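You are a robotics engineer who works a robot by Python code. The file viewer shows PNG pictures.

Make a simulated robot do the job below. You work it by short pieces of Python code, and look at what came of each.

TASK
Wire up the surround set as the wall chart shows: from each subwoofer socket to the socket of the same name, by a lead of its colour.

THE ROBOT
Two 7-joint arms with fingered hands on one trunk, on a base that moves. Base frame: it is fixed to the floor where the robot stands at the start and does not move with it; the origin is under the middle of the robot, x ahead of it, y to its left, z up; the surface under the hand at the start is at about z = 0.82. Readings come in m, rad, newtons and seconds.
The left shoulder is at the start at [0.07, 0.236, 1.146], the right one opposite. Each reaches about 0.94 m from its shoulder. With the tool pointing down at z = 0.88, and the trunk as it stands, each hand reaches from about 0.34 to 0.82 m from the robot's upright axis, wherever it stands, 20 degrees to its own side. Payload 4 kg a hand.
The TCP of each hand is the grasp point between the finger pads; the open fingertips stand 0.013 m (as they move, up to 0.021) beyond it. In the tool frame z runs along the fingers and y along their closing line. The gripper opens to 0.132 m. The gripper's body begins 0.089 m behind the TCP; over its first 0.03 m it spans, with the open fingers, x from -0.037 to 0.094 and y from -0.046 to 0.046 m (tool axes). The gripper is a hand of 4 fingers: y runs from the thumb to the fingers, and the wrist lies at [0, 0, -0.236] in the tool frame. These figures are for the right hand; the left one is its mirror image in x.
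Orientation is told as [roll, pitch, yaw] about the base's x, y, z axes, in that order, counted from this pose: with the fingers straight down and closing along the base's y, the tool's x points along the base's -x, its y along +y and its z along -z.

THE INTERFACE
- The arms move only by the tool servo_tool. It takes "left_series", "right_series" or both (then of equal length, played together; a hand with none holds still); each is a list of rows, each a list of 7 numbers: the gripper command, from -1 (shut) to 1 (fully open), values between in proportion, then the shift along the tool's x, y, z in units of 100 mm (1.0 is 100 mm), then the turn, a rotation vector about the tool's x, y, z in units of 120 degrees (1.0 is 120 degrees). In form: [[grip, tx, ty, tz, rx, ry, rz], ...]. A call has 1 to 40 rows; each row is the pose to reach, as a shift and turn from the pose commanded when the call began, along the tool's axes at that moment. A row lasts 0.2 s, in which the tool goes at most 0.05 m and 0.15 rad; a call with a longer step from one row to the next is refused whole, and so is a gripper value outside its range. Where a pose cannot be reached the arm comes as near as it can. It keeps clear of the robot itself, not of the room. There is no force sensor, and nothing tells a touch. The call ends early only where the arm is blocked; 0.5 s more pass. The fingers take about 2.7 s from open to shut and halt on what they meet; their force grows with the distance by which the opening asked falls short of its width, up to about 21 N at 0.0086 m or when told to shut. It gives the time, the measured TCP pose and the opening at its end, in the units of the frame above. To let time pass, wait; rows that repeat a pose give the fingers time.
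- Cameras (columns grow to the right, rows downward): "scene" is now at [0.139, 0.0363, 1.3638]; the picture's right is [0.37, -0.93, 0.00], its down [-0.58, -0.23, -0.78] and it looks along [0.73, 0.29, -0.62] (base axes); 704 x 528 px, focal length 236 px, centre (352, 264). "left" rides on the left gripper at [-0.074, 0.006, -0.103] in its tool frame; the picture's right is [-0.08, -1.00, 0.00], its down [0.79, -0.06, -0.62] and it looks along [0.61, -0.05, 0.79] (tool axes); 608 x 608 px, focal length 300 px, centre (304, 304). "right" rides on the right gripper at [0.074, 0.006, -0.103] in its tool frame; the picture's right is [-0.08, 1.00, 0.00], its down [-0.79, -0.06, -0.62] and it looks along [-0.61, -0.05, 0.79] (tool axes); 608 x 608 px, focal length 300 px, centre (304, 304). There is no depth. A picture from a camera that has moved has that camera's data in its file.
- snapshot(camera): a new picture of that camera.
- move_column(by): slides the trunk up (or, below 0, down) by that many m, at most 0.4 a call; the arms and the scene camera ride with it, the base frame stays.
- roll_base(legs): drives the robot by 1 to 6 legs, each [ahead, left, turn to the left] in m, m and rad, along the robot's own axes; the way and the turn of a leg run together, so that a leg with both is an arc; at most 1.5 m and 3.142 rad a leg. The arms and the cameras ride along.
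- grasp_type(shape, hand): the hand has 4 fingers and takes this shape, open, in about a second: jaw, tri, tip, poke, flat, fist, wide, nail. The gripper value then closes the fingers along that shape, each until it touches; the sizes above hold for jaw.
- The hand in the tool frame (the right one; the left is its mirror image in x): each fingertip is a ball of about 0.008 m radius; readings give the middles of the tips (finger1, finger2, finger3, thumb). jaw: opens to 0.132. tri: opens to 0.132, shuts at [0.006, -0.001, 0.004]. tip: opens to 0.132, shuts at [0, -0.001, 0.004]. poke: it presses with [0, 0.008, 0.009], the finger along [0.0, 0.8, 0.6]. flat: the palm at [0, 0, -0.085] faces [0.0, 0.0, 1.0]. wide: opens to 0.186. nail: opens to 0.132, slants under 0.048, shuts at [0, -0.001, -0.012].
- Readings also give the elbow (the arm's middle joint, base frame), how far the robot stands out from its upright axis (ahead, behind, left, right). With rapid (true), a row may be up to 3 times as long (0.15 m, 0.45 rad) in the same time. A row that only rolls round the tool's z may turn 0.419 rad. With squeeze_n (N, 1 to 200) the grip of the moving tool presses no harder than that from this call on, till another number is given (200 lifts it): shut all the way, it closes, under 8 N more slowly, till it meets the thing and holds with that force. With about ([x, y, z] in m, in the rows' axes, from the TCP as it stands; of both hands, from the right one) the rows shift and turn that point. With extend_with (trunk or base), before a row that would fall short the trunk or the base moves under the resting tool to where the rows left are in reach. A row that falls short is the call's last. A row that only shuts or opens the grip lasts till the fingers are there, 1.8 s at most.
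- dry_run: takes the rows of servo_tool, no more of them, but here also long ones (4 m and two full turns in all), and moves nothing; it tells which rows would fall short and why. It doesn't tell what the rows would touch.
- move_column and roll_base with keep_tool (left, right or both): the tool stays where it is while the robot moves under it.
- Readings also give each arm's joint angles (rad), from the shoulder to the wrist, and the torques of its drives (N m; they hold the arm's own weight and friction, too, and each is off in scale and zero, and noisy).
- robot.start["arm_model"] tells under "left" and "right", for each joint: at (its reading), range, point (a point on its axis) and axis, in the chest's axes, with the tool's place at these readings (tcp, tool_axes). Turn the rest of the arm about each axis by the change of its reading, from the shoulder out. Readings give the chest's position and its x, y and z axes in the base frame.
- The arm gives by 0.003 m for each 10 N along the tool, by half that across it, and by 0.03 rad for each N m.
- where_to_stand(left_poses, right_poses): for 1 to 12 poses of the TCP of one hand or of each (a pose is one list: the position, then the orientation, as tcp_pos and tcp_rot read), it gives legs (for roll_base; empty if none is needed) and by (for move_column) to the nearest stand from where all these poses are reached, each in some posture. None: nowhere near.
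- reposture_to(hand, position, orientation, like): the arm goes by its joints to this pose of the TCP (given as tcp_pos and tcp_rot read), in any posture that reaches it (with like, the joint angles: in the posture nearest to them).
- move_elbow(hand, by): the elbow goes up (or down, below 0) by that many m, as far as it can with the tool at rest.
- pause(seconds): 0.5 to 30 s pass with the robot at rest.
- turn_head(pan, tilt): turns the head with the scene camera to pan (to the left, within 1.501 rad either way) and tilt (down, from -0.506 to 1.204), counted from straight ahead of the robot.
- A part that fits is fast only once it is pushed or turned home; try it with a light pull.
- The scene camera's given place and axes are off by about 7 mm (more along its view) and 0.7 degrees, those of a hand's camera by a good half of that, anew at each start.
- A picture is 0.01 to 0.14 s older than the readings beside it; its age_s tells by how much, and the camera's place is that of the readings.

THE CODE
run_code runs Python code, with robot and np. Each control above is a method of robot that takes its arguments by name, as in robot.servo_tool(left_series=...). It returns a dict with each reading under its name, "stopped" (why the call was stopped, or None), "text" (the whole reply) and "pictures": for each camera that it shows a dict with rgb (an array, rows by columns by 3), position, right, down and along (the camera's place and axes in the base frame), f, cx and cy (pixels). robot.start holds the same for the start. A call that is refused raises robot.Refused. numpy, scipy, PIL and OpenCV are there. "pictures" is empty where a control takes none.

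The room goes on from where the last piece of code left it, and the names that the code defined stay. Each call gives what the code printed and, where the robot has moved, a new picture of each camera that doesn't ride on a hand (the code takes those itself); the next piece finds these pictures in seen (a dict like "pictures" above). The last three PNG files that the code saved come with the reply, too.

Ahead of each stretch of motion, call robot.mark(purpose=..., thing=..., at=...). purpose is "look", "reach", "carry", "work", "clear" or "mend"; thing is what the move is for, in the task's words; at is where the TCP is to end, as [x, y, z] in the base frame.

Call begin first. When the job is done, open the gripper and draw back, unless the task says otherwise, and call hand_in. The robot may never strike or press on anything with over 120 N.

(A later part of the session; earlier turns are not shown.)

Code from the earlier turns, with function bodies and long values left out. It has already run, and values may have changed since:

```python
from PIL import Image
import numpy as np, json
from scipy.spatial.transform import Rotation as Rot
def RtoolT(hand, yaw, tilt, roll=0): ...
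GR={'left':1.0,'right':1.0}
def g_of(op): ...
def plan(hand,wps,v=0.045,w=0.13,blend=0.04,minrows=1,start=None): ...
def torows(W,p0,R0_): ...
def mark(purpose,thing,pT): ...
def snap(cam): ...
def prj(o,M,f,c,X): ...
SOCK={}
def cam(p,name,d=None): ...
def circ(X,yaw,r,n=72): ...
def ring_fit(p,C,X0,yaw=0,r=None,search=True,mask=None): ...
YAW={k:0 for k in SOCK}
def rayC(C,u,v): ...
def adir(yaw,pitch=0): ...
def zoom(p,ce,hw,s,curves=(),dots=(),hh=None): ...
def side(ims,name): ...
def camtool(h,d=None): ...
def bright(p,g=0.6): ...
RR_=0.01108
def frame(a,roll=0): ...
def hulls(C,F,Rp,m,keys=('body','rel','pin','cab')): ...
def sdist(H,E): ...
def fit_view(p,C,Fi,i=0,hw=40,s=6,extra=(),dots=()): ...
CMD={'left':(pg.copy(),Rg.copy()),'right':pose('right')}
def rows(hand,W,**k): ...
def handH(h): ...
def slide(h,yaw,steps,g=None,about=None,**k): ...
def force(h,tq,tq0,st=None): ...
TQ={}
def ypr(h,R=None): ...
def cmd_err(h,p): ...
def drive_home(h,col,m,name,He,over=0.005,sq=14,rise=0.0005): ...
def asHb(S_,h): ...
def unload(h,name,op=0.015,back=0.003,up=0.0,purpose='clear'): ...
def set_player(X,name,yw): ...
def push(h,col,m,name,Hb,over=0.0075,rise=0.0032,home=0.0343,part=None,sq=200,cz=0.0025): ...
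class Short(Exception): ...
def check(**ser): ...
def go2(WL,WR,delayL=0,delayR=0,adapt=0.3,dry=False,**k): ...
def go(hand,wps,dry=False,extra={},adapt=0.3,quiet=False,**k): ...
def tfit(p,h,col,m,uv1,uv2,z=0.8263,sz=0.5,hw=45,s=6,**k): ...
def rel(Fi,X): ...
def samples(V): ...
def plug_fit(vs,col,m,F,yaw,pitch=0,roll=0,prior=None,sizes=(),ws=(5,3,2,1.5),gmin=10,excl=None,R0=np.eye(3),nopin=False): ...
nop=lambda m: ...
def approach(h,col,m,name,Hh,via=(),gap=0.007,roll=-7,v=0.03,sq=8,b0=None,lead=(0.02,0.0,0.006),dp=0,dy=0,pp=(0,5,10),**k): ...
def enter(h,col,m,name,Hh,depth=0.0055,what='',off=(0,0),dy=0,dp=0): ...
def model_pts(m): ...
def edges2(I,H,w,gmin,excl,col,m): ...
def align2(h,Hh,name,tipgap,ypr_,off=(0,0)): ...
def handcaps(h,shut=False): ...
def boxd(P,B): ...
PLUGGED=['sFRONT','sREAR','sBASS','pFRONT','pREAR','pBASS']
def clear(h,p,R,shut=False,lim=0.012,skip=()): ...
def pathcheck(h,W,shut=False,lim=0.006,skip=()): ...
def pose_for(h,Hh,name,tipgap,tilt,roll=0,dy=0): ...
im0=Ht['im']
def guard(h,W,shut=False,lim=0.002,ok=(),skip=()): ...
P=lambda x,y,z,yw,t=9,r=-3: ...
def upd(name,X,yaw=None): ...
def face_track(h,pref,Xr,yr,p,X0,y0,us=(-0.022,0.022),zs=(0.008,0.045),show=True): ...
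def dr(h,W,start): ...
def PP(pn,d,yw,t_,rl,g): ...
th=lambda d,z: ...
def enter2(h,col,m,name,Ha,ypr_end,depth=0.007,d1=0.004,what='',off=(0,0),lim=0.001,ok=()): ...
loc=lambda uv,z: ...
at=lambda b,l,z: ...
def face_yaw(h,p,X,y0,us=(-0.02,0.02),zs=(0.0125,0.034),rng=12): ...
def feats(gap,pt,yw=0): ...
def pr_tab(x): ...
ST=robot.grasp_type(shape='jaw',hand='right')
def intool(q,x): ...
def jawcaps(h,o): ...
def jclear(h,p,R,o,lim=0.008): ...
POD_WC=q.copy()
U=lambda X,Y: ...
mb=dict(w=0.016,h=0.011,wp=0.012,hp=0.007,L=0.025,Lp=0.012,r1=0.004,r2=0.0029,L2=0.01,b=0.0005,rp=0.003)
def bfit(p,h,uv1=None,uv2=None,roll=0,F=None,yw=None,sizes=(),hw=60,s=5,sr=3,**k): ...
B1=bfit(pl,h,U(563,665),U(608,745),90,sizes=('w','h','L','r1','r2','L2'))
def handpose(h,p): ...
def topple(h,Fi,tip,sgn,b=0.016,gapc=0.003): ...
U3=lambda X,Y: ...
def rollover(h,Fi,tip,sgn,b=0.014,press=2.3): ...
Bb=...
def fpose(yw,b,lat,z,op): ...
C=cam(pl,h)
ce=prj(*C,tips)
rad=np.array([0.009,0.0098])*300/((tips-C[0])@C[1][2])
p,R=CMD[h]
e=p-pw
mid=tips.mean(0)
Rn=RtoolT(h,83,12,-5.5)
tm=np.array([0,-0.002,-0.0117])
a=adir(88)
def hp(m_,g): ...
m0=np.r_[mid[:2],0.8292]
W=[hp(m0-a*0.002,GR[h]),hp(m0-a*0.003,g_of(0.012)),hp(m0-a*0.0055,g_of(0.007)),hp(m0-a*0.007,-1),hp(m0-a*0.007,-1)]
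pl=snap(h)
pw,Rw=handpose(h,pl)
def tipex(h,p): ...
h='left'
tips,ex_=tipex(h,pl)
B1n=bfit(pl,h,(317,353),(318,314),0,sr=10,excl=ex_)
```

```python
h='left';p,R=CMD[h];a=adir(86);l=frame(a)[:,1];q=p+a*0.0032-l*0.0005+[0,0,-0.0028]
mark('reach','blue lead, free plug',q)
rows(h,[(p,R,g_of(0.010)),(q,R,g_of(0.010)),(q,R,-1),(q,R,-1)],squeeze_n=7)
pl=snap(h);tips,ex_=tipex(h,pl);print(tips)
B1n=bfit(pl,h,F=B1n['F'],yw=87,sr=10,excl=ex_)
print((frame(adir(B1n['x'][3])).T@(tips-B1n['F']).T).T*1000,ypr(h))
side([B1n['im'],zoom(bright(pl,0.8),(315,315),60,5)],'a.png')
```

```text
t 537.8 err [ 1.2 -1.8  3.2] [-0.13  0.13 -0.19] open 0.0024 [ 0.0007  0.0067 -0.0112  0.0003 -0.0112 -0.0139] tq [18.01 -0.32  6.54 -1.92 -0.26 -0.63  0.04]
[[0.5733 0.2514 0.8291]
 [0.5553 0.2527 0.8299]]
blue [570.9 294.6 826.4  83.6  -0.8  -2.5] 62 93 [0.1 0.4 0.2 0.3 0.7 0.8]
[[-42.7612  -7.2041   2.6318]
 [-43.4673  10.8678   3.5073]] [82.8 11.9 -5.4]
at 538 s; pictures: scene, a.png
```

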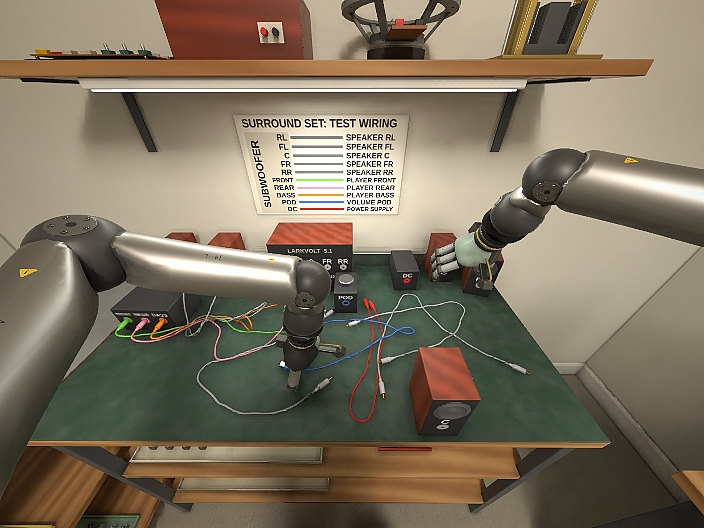

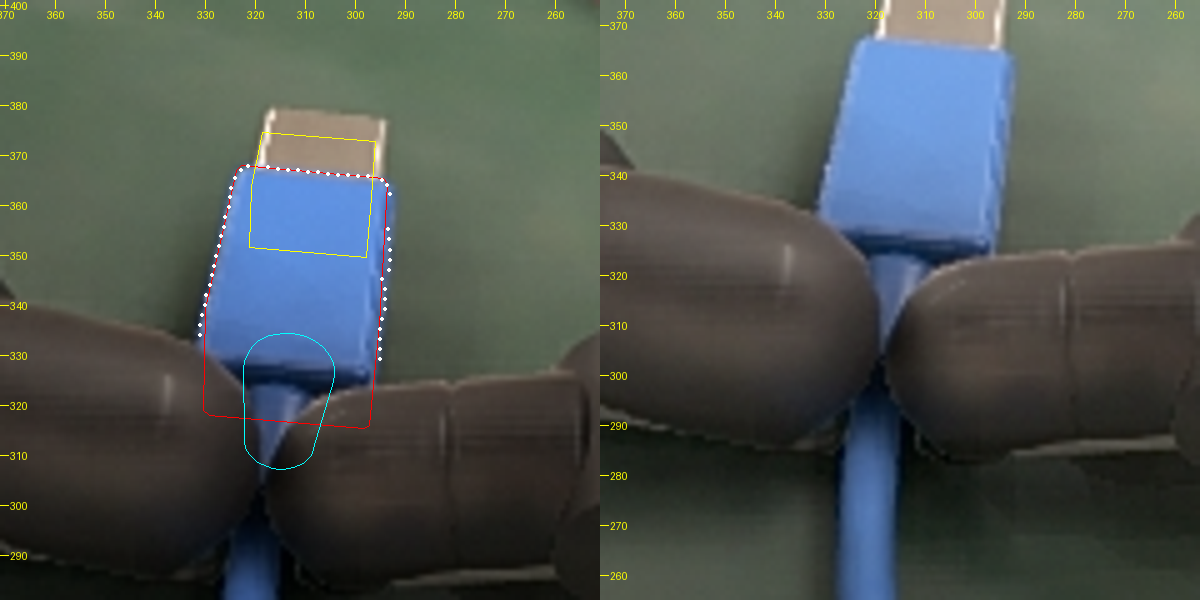

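```python
_mp2=model_pts
def model_pts(m):
    d=_mp2(m)
    if 'w' in m:
        Q=np.array([[0,i,j] for i in (-1,1) for j in (-1,1)],float);ex=np.array([1.,0,0]);c=m.get('ch',0.001)
        d['grv']=Q*[0,m['w']/2-0.0008,m['h']/2-0.0002]-ex*(m['L']-0.0002)
        d['pin']=np.r_[Q*[0,m['wp']/2,m['hp']/2],Q*[0,m['wp']/2,m['hp']/2]+ex*(m['Lp']-c),Q*[0,m['wp']/2-0.0002,m['hp']/2-c]+ex*m['Lp']]
    return d
mb.update(rg=0.0004,pinch=(1,-0.4,-0.2),ch=0.001)
for B_ in (B1,Bb):
    p_=B_['pic'];Fi=bfit(p_,'left',F=B_['F'],yw=B_['x'][3],roll=B_['x'][5],sizes=('wp','hp','Lp','L'));B_['im2']=Fi['im']
def binhand(h,p,x0,m=None,sizes=(),hold=34.5,sb=1.2,tz=3.9,hw=55,s=6,ws=(6,4,3,2,1.5),quiet=False):
    """blue plug in the hand frame (x forward, z up at tilt 0), held at its tail"""
    m=m or mb;H=handH(h);o,M,f,c=camtool(h);C=(H.T@o,M@H,f,c);tips=np.array(ST[h+'_fingertips'])[[1,3]]@H;mid=tips.mean(0)*1000
    ce=prj(*C,tips);rad=np.array([0.0088,0.0098])*f/((tips-C[0])@C[1][2]);ex=lambda Q:(np.linalg.norm(Q[:,None]-ce[None],axis=2)<rad+1.5).any(1)
    def prior(x):
        d=frame(adir(x[3],x[4])).T@(mid-x[:3]);return [(d[0]+hold)/sb,d[1]/0.8,(d[2]-tz)/0.8]
    Fi=plug_fit([(p,C)],'blue',m,np.array(x0[:3])/1000,x0[3],x0[4],x0[5],prior=prior,excl=ex,ws=ws,sizes=sizes)
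    d=frame(adir(*Fi['x'][3:5])).T@(mid-Fi['x'][:3]);Fi.update(Ft=H@Fi['F'],Rt=H@Fi['R'],b=-d[0],pic=p,im=fit_view(p,C,Fi,0,hw,s))
    if not quiet: print('inhand',Fi['x'].round(1),'tips rel',d.round(1),Fi['n'],Fi['N'],'sd',Fi['sd'].round(1))
    return Fi
def bsearch(h,p,yws=(0,),pts=(-12,-4,4),rls=(0,),m=None,**k):
    H=handH(h);mid=(np.array(ST[h+'_fingertips'])[[1,3]]@H).mean(0)*1000;best=None
    for yy in yws:
        for pp in pts:
            for rl in rls:
                Sx=frame(adir(yy,pp));F0=mid+Sx@[34.5,0,-3.9]
                try: Fi=binhand(h,p,np.r_[F0,yy,pp,rl],m=m,quiet=True,**k)
                except Exception as e: continue
                if best is None or Fi['n']>best['n']: best=Fi
    return binhand(h,p,best['x'],m=m,**{**k,'ws':(3,2,1.5)})
Hb=bsearch('left',pl,yws=(-4,2),rls=(4,))
side([B1['im2'],Bb['im2']],'a.png');side([Hb['im']],'b.png')
Rw=handpose('left',pl)[1];Rp=Rw@Hb['Rt'];print('world yaw/pitch/roll',Rot.from_matrix(Rp).as_euler('ZYX',degrees=True)*[1,-1,1])
```

```text
blue [574.1 290.7 827.6 115.6  -0.5  88.1  12.9   7.7  12.   25.2] 194 240 [0.  0.2 0.2 0.2 0.4 0.3 0.4 0.2 0.3 0.2]
blue [568.6 289.8 827.7 118.4   0.5 -17.4  12.1   7.4  11.9  25.8] 270 306 [0.  0.2 0.2 0.2 0.2 0.4 0.3 0.7 0.3 0.1]
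inhand [35.8  0.4  7.  -1.7 -2.5  6.7] tips rel [-35.5   0.8   4. ] 103 155 sd [0.2 0.1 0.2 0.2 0.2 0.7]
world yaw/pitch/roll [81.9751  9.5027  1.6391]
at 538 s; pictures: a.png, b.png
```

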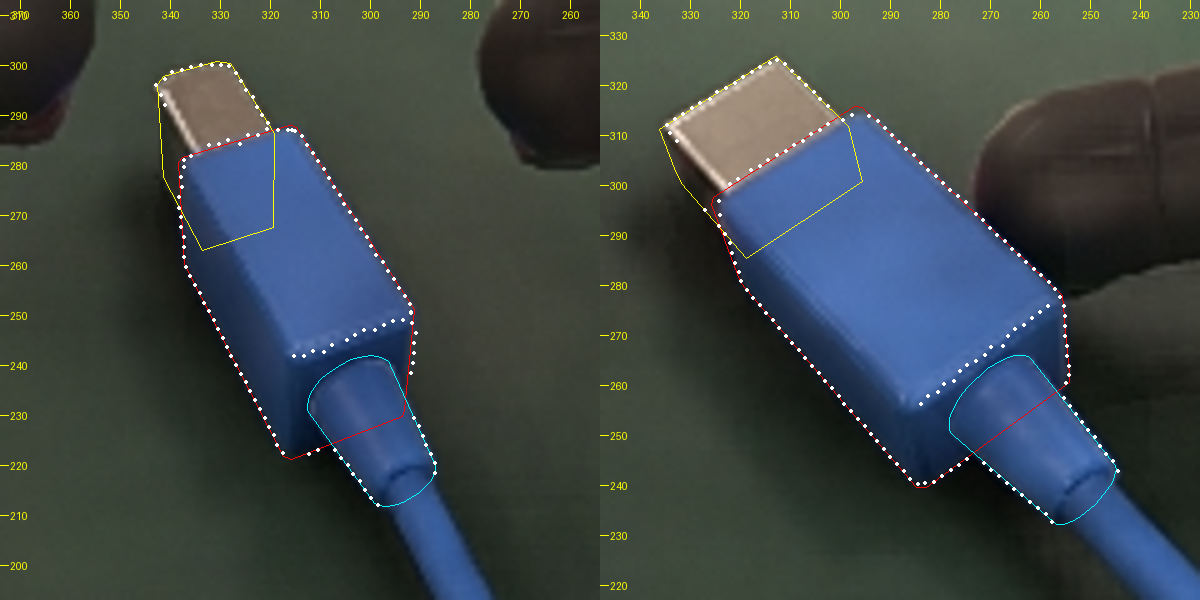

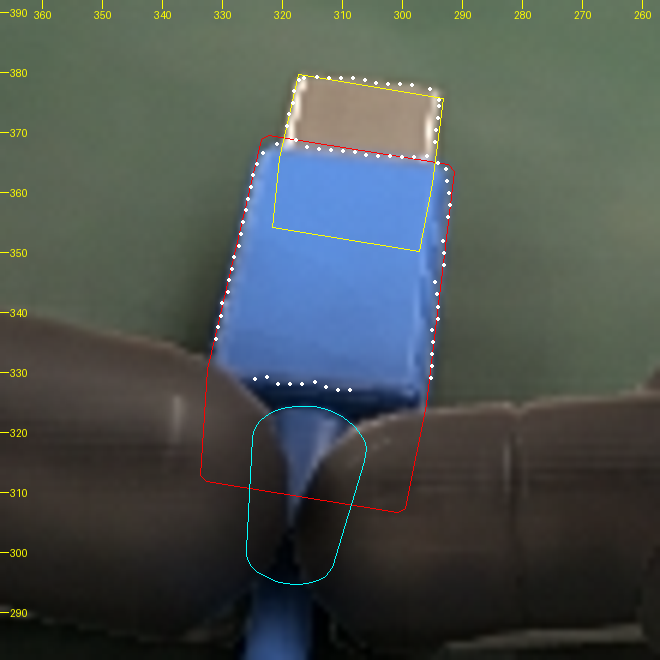

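```python
mb.update(wp=0.012,hp=0.0073,Lp=0.0119,L=0.0258)
Hb=bsearch('left',pl,yws=(-4,-1),pts=(-6,0,6),rls=(-3,1,4))
side([Hb['im']],'b.png')
Rw=handpose('left',pl)[1];Rp=Rw@Hb['Rt'];print('world yaw/pitch/roll',Rot.from_matrix(Rp).as_euler('ZYX',degrees=True)*[1,-1,1])
```

```text
inhand [35.5  0.2  7.2 -1.9 -1.9  4.9] tips rel [-35.2   0.9   4.1] 111 157 sd [0.2 0.1 0.2 0.2 0.2 0.8]
world yaw/pitch/roll [81.9022 10.1064 -0.1301]
at 538 s; pictures: b.png
```

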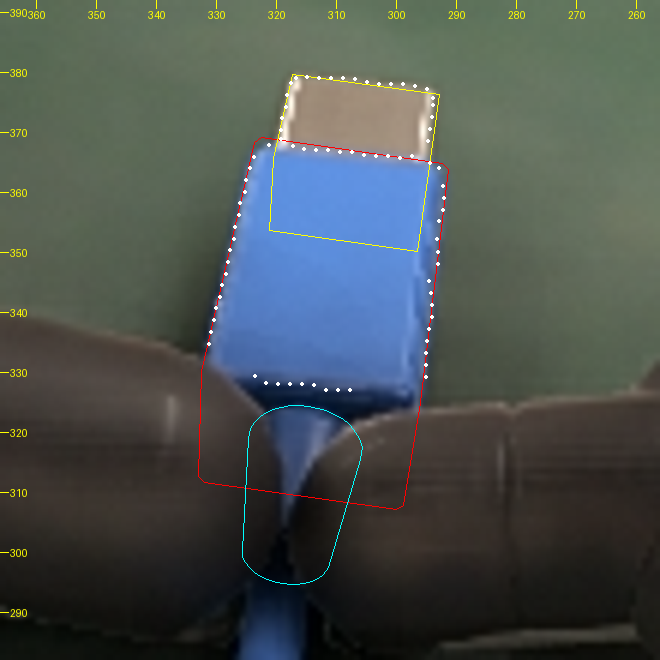

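```python
def bpose(Hh,name,gap,X=None,dp=0,dr=0,dy=0):
    Rp=frame(adir(YAW[name]+dy,dp),dr);R=Rp@Hh['Rt'].T;X=SOCK[name] if X is None else X
    return X-adir(YAW[name])*gap-R@(Hh['Ft']+Hh['Rt'][:,0]*mb['Lp']),R
def blook(h,name,Hh,m=None,search=True,hw=60,s=5):
    m=m or mb;p=snap(h);x=Hh['x']
    Hn=bsearch(h,p,yws=(x[3],),pts=(x[4]-4,x[4],x[4]+5),rls=(x[5]-3,x[5]+3),m=m) if search else binhand(h,p,x,m=m,ws=(3,2,1.5))
    C=cam(p,h);pw,Rw=handpose(h,p);Fw=pw+Rw@Hn['Ft'];Rp=Rw@Hn['Rt'];HH=hulls(C,Fw,Rp,mb)
    G=ring_fit(p,C,SOCK[name],YAW[name],search=5,mask=lambda E:(sdist(HH['body'],E)>2)&(sdist(HH['pin'],E)>2));a=adir(YAW[name]);Sx=frame(a)
    tip=Fw+Rp[:,0]*mb['Lp'];X=G['X'];oo,d=rayC(C,*G['uv']);Xp=oo+d*((SOCK[name]-oo)@a)/(d@a)
    e=Rot.from_matrix(Sx.T@Rp).as_euler('ZYX',degrees=True)*[1,-1,1]
    print('ring',X,'share %.2f'%G['share'],'| tip->hole by size',(Sx.T@(X-tip)*1000).round(1),'by plane',(Sx.T@(Xp-tip)*1000).round(1),'plug y/p/r',e.round(1))
    cv_=[(np.r_[HH[k][0],HH[k][0][:1]],c_) for k,c_ in dict(body=(255,0,0),rel=(0,255,255),pin=(255,255,0)).items()]
    rr=prj(*C,circ(X,YAW[name],RR_));cv_.append((np.r_[rr,rr[:1]],(0,255,0)));ce=prj(*C,Fw)[0]
    side([zoom(p,ce,hw,s,cv_,[(q,(255,255,255)) for k in Hn['Es'][0] for q in Hn['Es'][0][k][::2]]),zoom(bright(p,0.8),ce,hw,s)],'a.png')
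    Hn.update(X=X,Xp=Xp,tip=tip,Rp=Rp,Fw=Fw,G=G,pw=pw,Rw=Rw,e=e);return Hn
h='left';SOCK['POD']=np.array([0.7500,0.1431,0.8655]);p,R=CMD[h]
p1,R1=bpose(Hb,'POD',0.012);print(p1,ypr(h,R1))
wps=[(p+[0,0,0.03],R,-1),(np.array([0.625,0.185,p1[2]+0.008]),RtoolT(h,35,7,-5),-1),(p1+[-0.025,0,0.003],R1,-1),(p1,R1,-1)]
W=[(p+[0,0,0.004],R,-1),(p+[0,0,0.012],R,-1)];W+=plan(h,wps,start=W[-1][:2],v=0.035,blend=0.02)
guard(h,W[2:],True);check(left_series=torows(W,*CMD[h]));print(len(W))
mark('carry','blue lead to the volume pod',p1);rows(h,W,squeeze_n=200)
Ha=blook(h,'POD',Hb)
```

```text
[0.6909 0.141  0.8572] [ 1.9  1.8 -5. ]
16
t 541.5 err [ 0.2 -1.4  0.1] [-0.34 -0.16  0.32] open 0.0 [ 0.      0.0064 -0.0098  0.0006 -0.0104 -0.0134] tq [23.49  1.65  8.12 -3.4   0.35 -0.05  0.07]
inhand [35.2  0.3  7.5 -1.4  0.1  1.6] tips rel [-34.9   0.9   4.1] 137 149 sd [0.2 0.  0.2 0.2 0.2 0.3]
ring [0.7521 0.1434 0.8648] share 0.74 | tip->hole by size [13.2 -0.  -1.8] by plane [11.2 -0.1 -0.4] plug y/p/r [ 1.   2.1 -3.7]
at 542 s; pictures: scene, a.png
```

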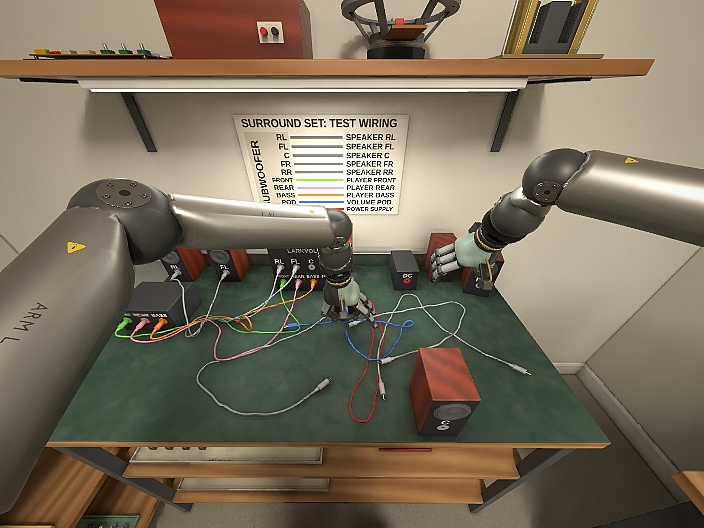

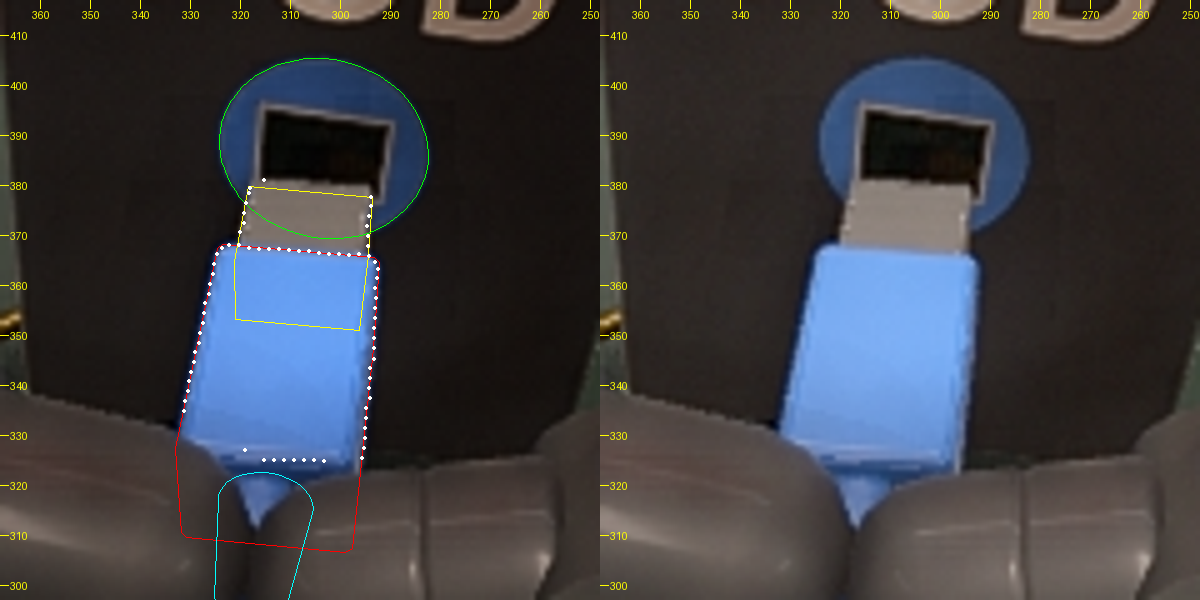

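```python
h='left';mbs=dict(mb,pinch=(0.6,0.6,-0.4))
for pt_ in (0,4,8,12):
    x=Ha['x'].copy();mid=x[:3]+frame(adir(x[3],x[4]))@[-34.9,0.9,4.1];x[4]=pt_;x[:3]=mid+frame(adir(x[3],pt_))@[34-pt_*0.15,-0.9,-4.1]
    Fi=binhand(h,Ha['pic'],x,m=mbs,ws=(4,3,3,2,2,1.5),sb=2);print(Fi['rms'])
    if pt_ in (0,8): globals()['im%d'%pt_]=Fi['im']
side([im0,im8],'a.png')
```

```text
inhand [35.3  0.3  7.4 -1.4  0.   1.6] tips rel [-35.1   0.8   4.2] 132 147 sd [0.2 0.  0.2 0.2 0.2 0.3]
0.1960050351739477
inhand [35.3  0.3  7.4 -1.4  0.   1.6] tips rel [-35.1   0.8   4.2] 132 147 sd [0.2 0.  0.2 0.2 0.2 0.3]
0.1954016504449275
inhand [35.3  0.3  7.4 -1.4  0.   1.6] tips rel [-35.1   0.8   4.2] 132 147 sd [0.2 0.  0.2 0.2 0.2 0.3]
0.1964749314463906
inhand [35.4  0.7  8.6 -1.7  1.5  9.1] tips rel [-35.    0.3   3.9] 101 144 sd [0.2 0.1 0.2 0.2 0.2 1. ]
0.2214413250005122
at 542 s; pictures: a.png
```

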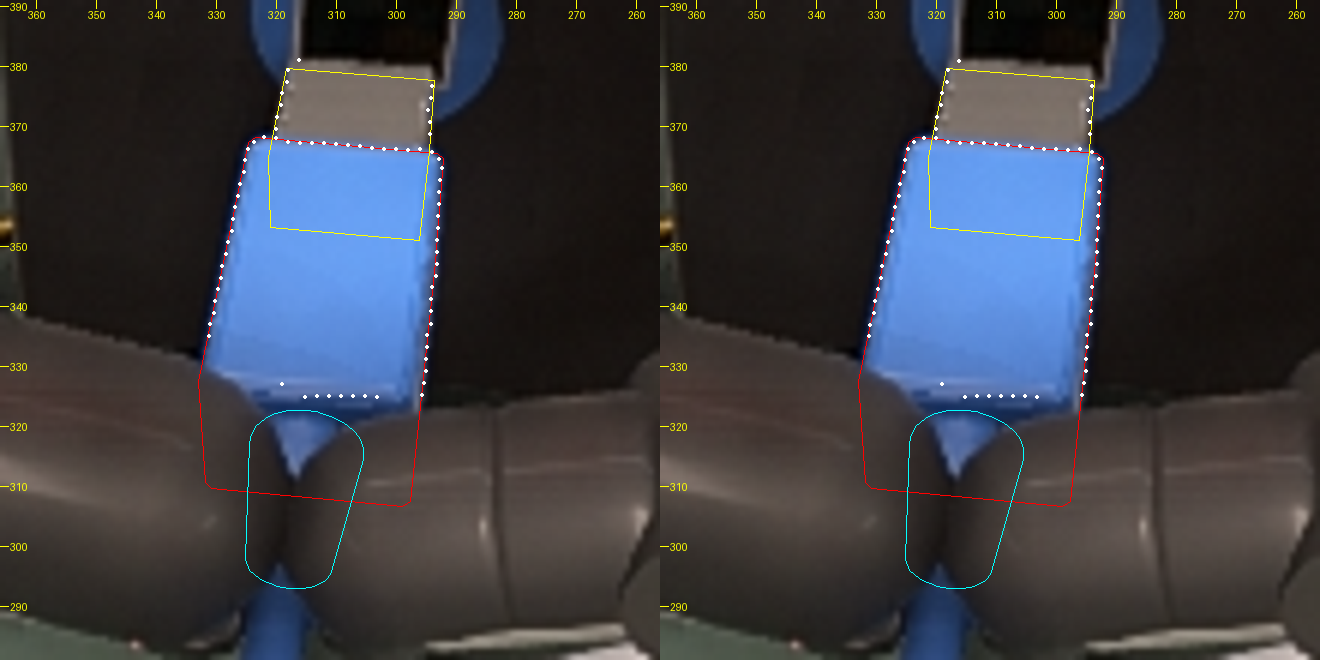

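```python
h='left'
def bmove(h,Ha,name,gap,dp=0,dr=0,dy=0,off=(0,0),X=None,f=1.0):
    """command that brings the measured plug square to the socket with its tip at the gap"""
    Sx=frame(adir(YAW[name]));X=(0.5*Ha['X']+0.5*Ha['Xp']) if X is None else X
    Q=frame(adir(YAW[name]+dy,dp),dr)@Ha['Rp'].T;Q=Rot.from_rotvec(Rot.from_matrix(Q).as_rotvec()*f).as_matrix();p,R=CMD[h]
    tgt=X+Sx@np.r_[-gap,np.array(off)/1000];return tgt-Q@(Ha['tip']-Ha['pw'])+(p-Ha['pw']),Q@R
p1,R1=bmove(h,Ha,'POD',0.0035,dp=-1.0,off=(0,-0.3));print(ypr(h,R1))
W=plan(h,[(p1,R1,-1)],start=CMD[h],v=0.006,w=0.04);guard(h,W,True);check(left_series=torows(W,*CMD[h]))
mark('carry','blue lead to the volume pod',p1);rows(h,W)
Ha=blook(h,'POD',Ha,m=mbs,hw=50,s=6)
```

```text
[ 1.1 -1.3 -1.2]
t 542.6 err [0.9 0.7 0.1] [-0.18 -0.22  0.08] open 0.0 [ 0.      0.0064 -0.0098  0.0006 -0.0104 -0.0134] tq [23.18  1.23  6.64 -4.3  -0.01  0.05 -0.03]
inhand [35.1  0.3  7.7 -1.4  0.4  1.9] tips rel [-34.8   0.8   4.2] 125 151 sd [0.2 0.  0.2 0.2 0.2 0.3]
ring [0.7503 0.1428 0.8641] share 0.72 | tip->hole by size [ 4.4 -1.1 -0.3] by plane [ 4.1 -1.1 -0.1] plug y/p/r [-0.3 -0.7  0.4]
at 543 s; pictures: scene, a.png
```

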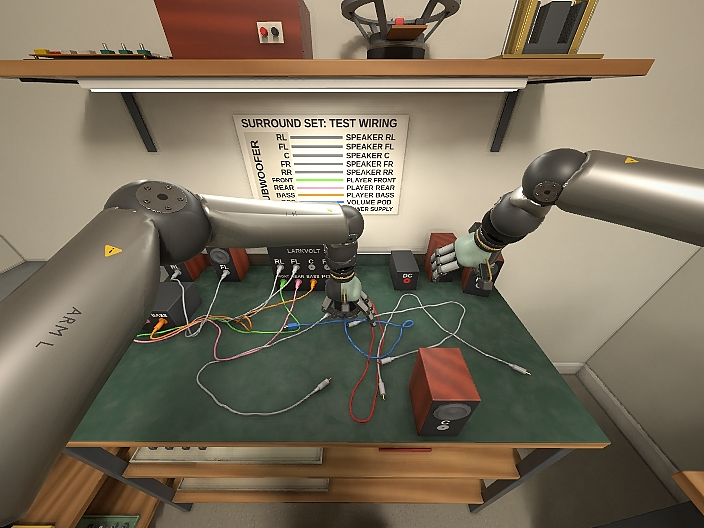

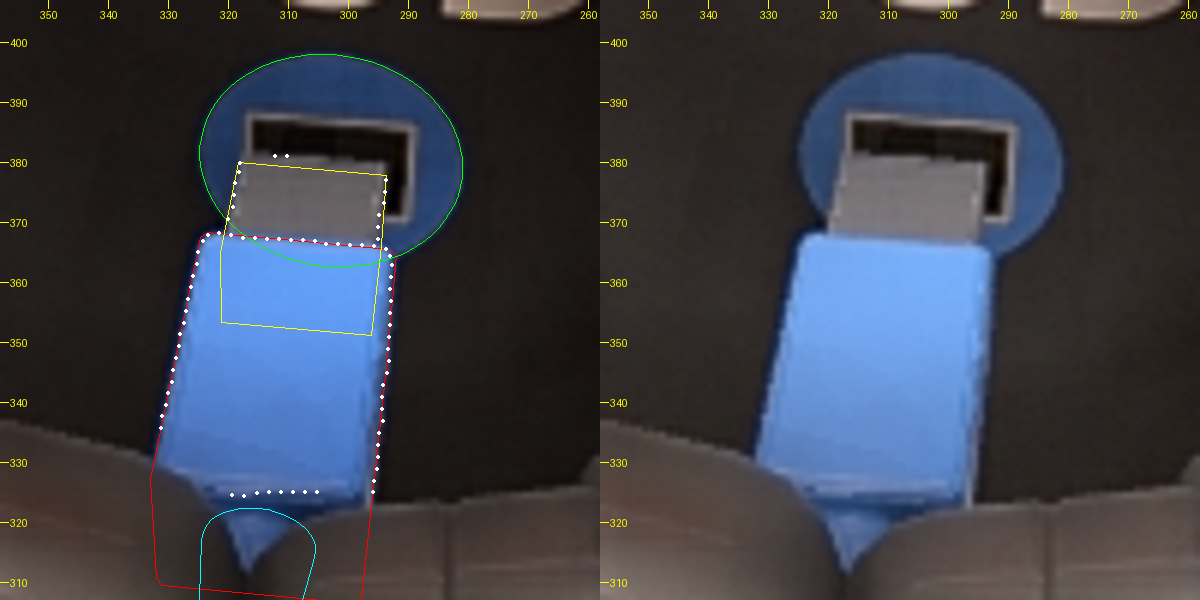

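```python
h='left';TQ[h]=np.array(ST[h+'_joint torques'])
mark('work','blue plug into the volume pod',CMD[h][0]+[0.016,0,0])
slide(h,0,[(1.2,-1.2,-0.6),(3,-1.2,-0.8),(5,-1.1,-0.8),(7.5,-1.0,-0.8),(10,-1.0,-0.8)]);print(force(h,ST[h+'_joint torques'],TQ[h]))
mbn={k:v for k,v in mb.items() if k!='pinch'}
Ha=blook(h,'POD',Ha,m=mbn,hw=50,s=6)
```

```text
t 544.1 err [-0.3 -1.7  0.6] [-0.13 -0.11  0.14] open 0.0 [ 0.      0.0064 -0.0098  0.0006 -0.0104 -0.0134] tq [25.16  1.87  6.15 -6.17  0.46 -0.73  0.01]
[ 3.8 -0.1  1.2]
inhand [35.1  1.   8.2 -0.1  1.1  1.7] tips rel [-34.7   0.9   4.1] 111 126 sd [0.2 0.  0.2 0.2 0.2 0.3]
ring [0.7512 0.1436 0.8652] share 0.68 | tip->hole by size [-3.8 -0.  -0.1] by plane [-5.  -0.1  1. ] plug y/p/r [1.1 0.  0.3]
at 544 s; pictures: scene, a.png
```

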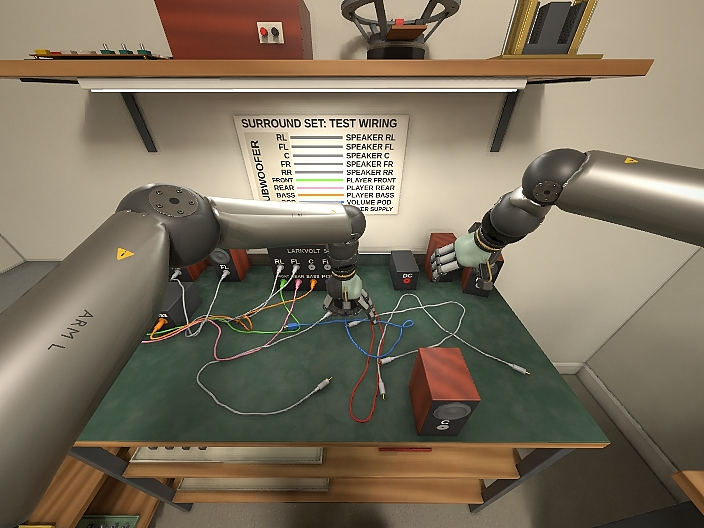

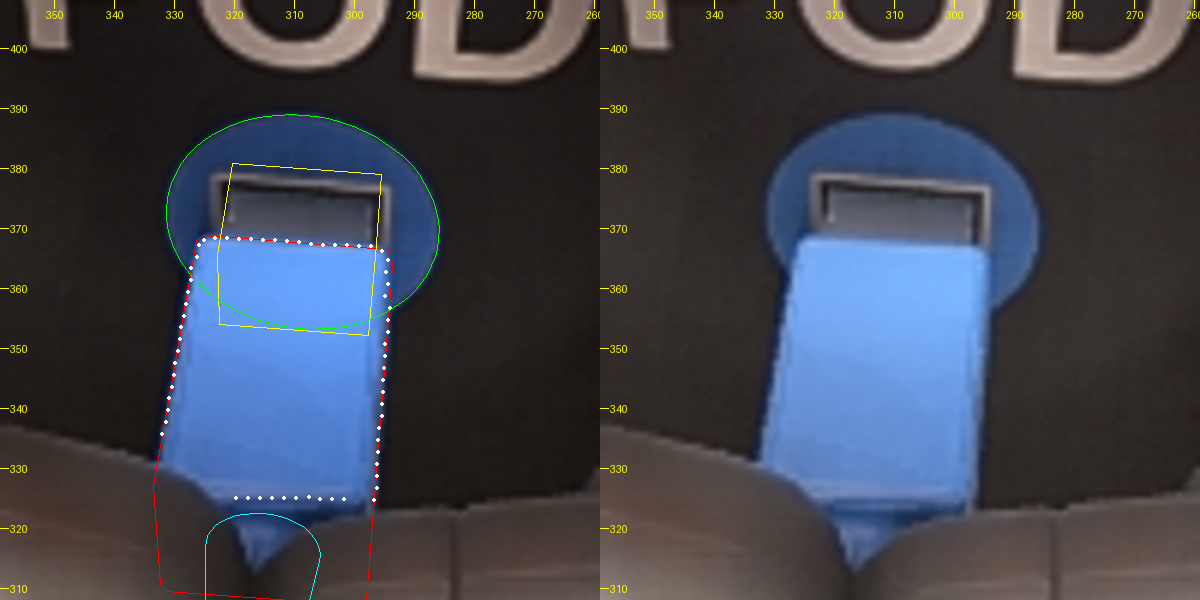

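```python
h='left'
def bseat(h,name,gap0=0.0,p=None,hw=50,s=6,out='a.png'):
    p=p or snap(h);C=cam(p,h);a=adir(YAW[name]);S=SOCK[name];tips,excl=tipex(h,p)
    HH=hulls(C,S-a*gap0,frame(a),mb);G=ring_fit(p,C,S,YAW[name],search=4,mask=lambda E:(sdist(HH['body'],E)>3)&~excl(E))
    X=G['X'];oo,d=rayC(C,*G['uv']);Xp=oo+d*((S-oo)@a)/(d@a);Xu=X if abs((X-S)@a)>0.0025 else Xp
    def prior(x):
        b=adir(x[3],x[4]);dd=Xu*1000-x[:3];e=dd-b*(dd@b);return list(e/0.05)+[(x[3]-YAW[name])/3,x[4]/1.5,x[5]/1]
    best=None
    for g0 in (gap0,gap0+0.002,max(0,gap0-0.002)):
        try: Fi=plug_fit([(p,C)],'blue',mbn,Xu-a*g0,YAW[name],prior=prior,excl=excl,ws=(4,3,2,1.5))
        except Exception as e: continue
        if best is None or Fi['n']>best['n']: best=Fi
    Fi=best;gap=(Xu-Fi['F'])@a
    print('gap %.1f mm'%(gap*1000),'y/p/r',(Fi['x'][3:6]-[YAW[name],0,0]).round(1),Fi['n'],Fi['N'],'ring moved',(frame(a).T@(X-S)*1000).round(1),'share %.2f'%G['share'],'tips',(frame(a).T@(tips.mean(0)-Xu)*1000).round(1))
    rr=prj(*C,circ(X,YAW[name],RR_))
    side([fit_view(p,C,Fi,0,hw,s,extra=[(np.r_[rr,rr[:1]],(0,255,0))]),zoom(bright(p,0.8),prj(*C,Fi['F']-Fi['R'][:,0]*0.014)[0],hw,s)],out)
    Fi.update(gap=gap,X=X,Xu=Xu,pic=p,tips=tips);return Fi
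slide(h,0,[(13.5*(i+1)/5,0.1*(i+1),0.1*(i+1)) for i in range(5)],squeeze_n=200);print(force(h,ST[h+'_joint torques'],TQ[h]))
S_=bseat(h,'POD',0.001);print(cmd_err(h,S_['pic'])*1000)
```

```text
t 545.5 err [-6.5 -0.5 -0.2] [-0.13  0.18 -0.03] open 0.0 [ 0.0002  0.0061 -0.0096  0.0002 -0.01   -0.0126] tq [ 28.33   4.67   3.97 -11.46   2.42  -3.74  -0.06]
[18.6 -0.9 -1. ]
gap 0.8 mm y/p/r [ 1.3 -0.2  0.1] 70 113 ring moved [ 1.4  0.3 -1.4] share 0.64 tips [-33.8   0.2   2.6]
[6.8265 0.4731 0.9138]
at 546 s; pictures: scene, a.png
```

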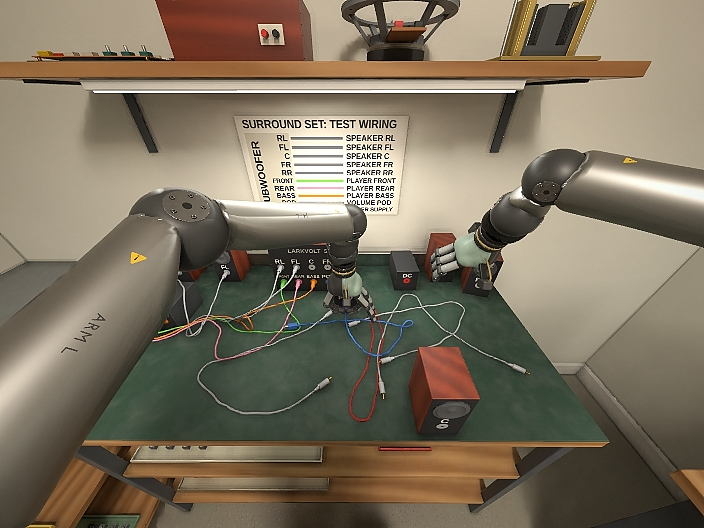

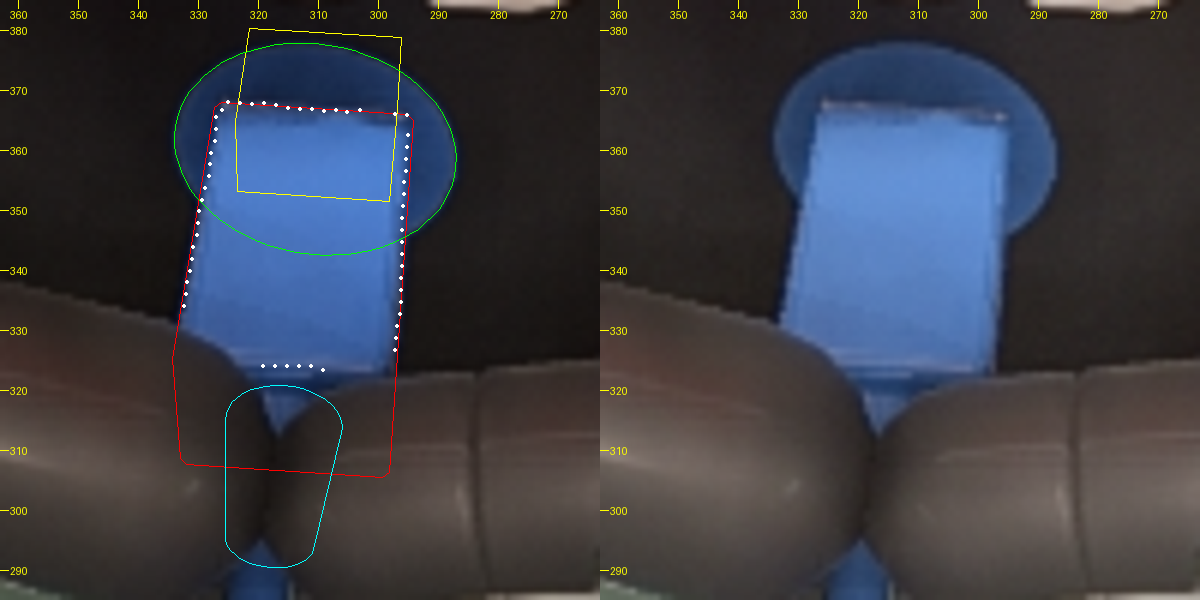

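```python
h='left'
slide(h,0,[(0.4,0.2,1.0),(1.2,0.4,2.0)],squeeze_n=200);print(force(h,ST[h+'_joint torques'],TQ[h]))
S_=bseat(h,'POD',0.001);print(cmd_err(h,S_['pic'])*1000)
```

```text
t 546.2 err [-8.  -1.6 -1.4] [-0.13  0.3   0.08] open 0.0 [ 0.0002  0.0061 -0.0096  0.0002 -0.01   -0.0126] tq [ 30.73   5.26   4.33 -12.64   2.63  -4.19  -0.08]
[20.7 -0.6  2.1]
gap 0.6 mm y/p/r [1.3 0.2 0.2] 52 111 ring moved [ 2.1  0.  -0.9] share 0.65 tips [-32.8   0.4   2.8]
[6.9972 1.0371 1.6434]
at 546 s; pictures: scene, a.png
```

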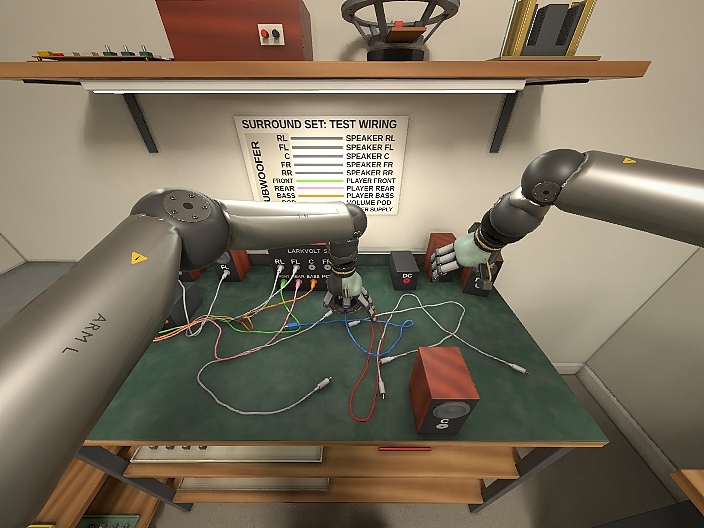

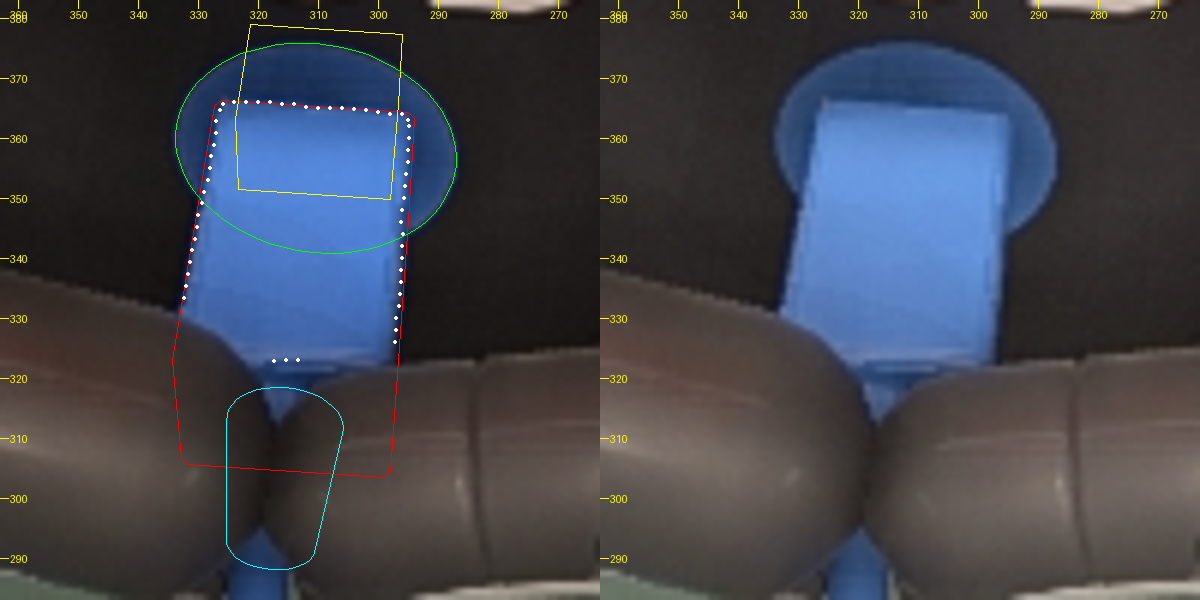

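```python
h='left';p,R=CMD[h];q=p+[-0.0105,-0.0006,-0.0012]
mark('work','light pull on the plug in the volume pod',q)
rows(h,[(p+[-0.004,0,-0.0005],R,-1),(p+[-0.008,-0.0004,-0.001],R,-1),(q,R,-1)]);print('pull',force(h,ST[h+'_joint torques'],TQ[h]))
S_=bseat(h,'POD',0.0,out='b.png');print(cmd_err(h,S_['pic'])*1000)
```

```text
t 547.3 err [ 2.4 -1.  -0.6] [-0.01 -0.22  0.19] open 0.0 [ 0.0002  0.0061 -0.0096  0.0002 -0.01   -0.0126] tq [23.81  1.92  6.54 -3.49 -0.31  0.6  -0.02]
pull [-2.5  0.3  1.5]
gap 0.7 mm y/p/r [0.9 0.  0.2] 58 111 ring moved [ 1.9  0.8 -0.4] share 0.64 tips [-33.7   0.6   3. ]
[-2.6182 -0.5406 -0.0508]
at 547 s; pictures: scene, b.png
```

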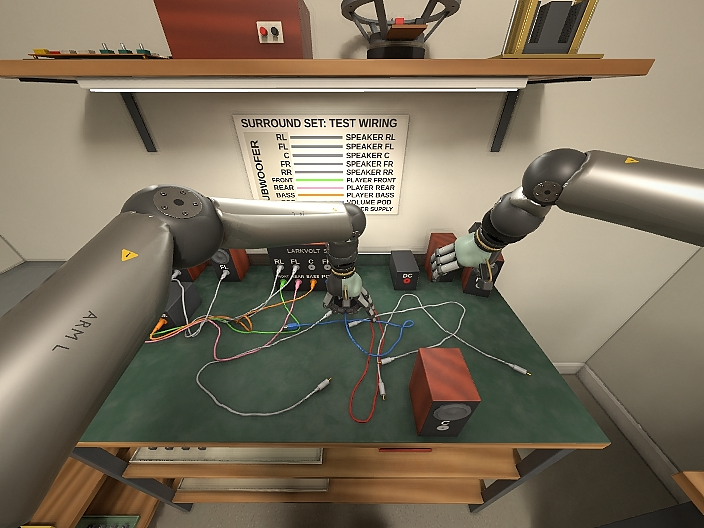

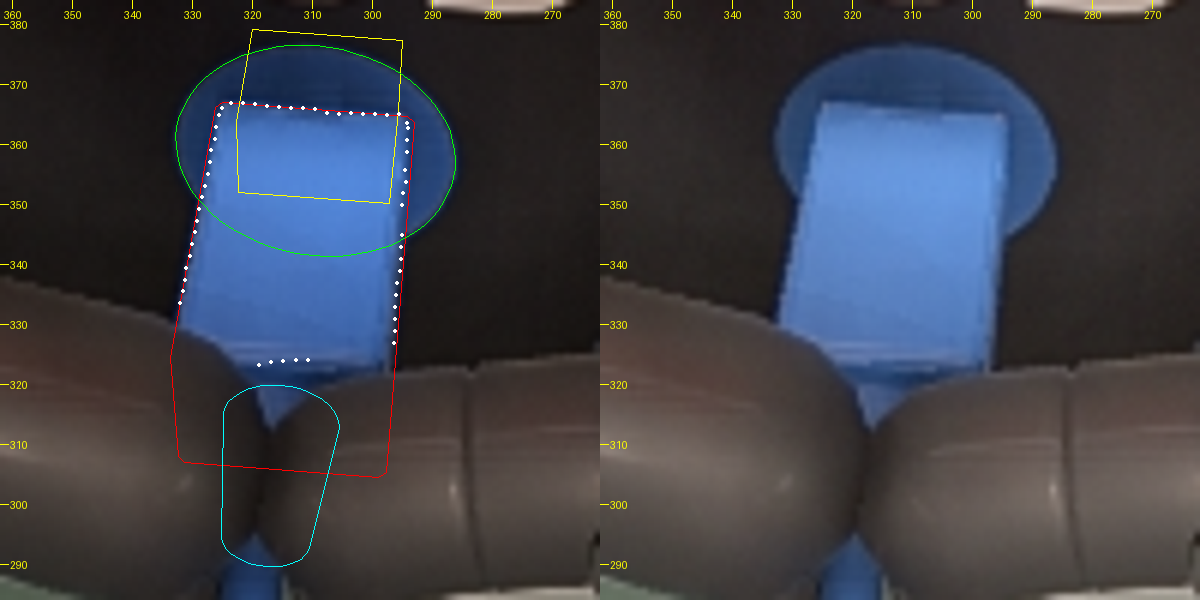

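```python
h='left';p,R=CMD[h];q=p+[0.001,0,0];upd('POD',S_['Xu'],0)
mark('clear','plug in the volume pod',[0.62,0.40,1.0])
rows(h,[(q,R,g_of(0.015)),(q+[-0.004,0,0.014],R,g_of(0.015))])
S_=bseat(h,'POD',0.0,out='b.png');PLUGGED.append('POD')
WL=plan('left',[(CMD[h][0]+[-0.012,0.003,0.05],R,None),(np.array([0.60,0.44,1.0]),RtoolT('left',0,10,-3),None)],start=CMD['left']);guard('left',WL)
Rq=RtoolT('right',0,28,3.5);POD_G=np.array([0.7935,0.1433,0.8865]);print(POD_WC,CMD['right'][0])
WR=plan('right',[(np.array([0.745,0.125,1.0]),Rq,g_of(0.084)),(POD_G+[-0.022,0,0.06],Rq,g_of(0.084))],start=CMD['right'])
mark('reach','volume pod',POD_G);go2(WL,WR,delayR=4,adapt=0)
pr=snap('right');C=cam(pr,'right');S2=bseat('right','POD',0.0,p=pr,out='a.png');print(cmd_err('right',pr)*1000,face_yaw('right',pr,S2['X'],0))
Image.fromarray(bright(pr,0.7)['rgb']).rotate(180).resize((912,912),Image.BICUBIC).save('c.png')
```

```text
t 548.7 err [-0.8 -0.6  2. ] [-0.24 -0.39  0.14] open 0.0147 [ 0.0004  0.0144 -0.0102  0.0005 -0.0186 -0.0126] tq [23.02  1.34  5.9  -4.59 -0.01  0.12  0.  ]
gap 0.7 mm y/p/r [ 0.6 -1.   0.6] 103 160 ring moved [0.5 0.5 0.7] share 0.65 tips [-39.8   0.5  19.8]
[0.7928 0.143  0.8864] [ 0.7335 -0.1446  0.9981]
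left t 552.5 p [0.5982 0.4408 0.9983] open 0.0146 q [ 2.44  0.97 -2.2   2.   -1.34  0.35  0.97] elb [0.32 0.63 1.3 ] stopped None
  err [-1.8  0.8 -1.7] [-0.27 -0.04  0.19] tq [15.13 -8.29  8.4  -3.99  0.22  0.01  0.04]
right t 552.5 p [0.7712 0.1422 0.9477] open 0.0842 q [ 1.92  0.13 -1.86  1.39 -1.19 -0.07  1.29] elb [ 0.49 -0.12  1.26] stopped None
  err [-0.3 -1.1  1.2] [-0.06 -0.07  0.04] tq [22.39  3.08  7.8  -4.7   0.2  -0.5   0.1 ]
gap -0.4 mm y/p/r [0.2 1.2 0.2] 208 265 ring moved [ 0.8 -0.9 -0.2] share 0.68 tips [23.8 -1.5 75.9]
[-0.4042  0.9493  0.3238] -0.03259349933249178
at 553 s; pictures: scene, b.png, a.png, c.png
```

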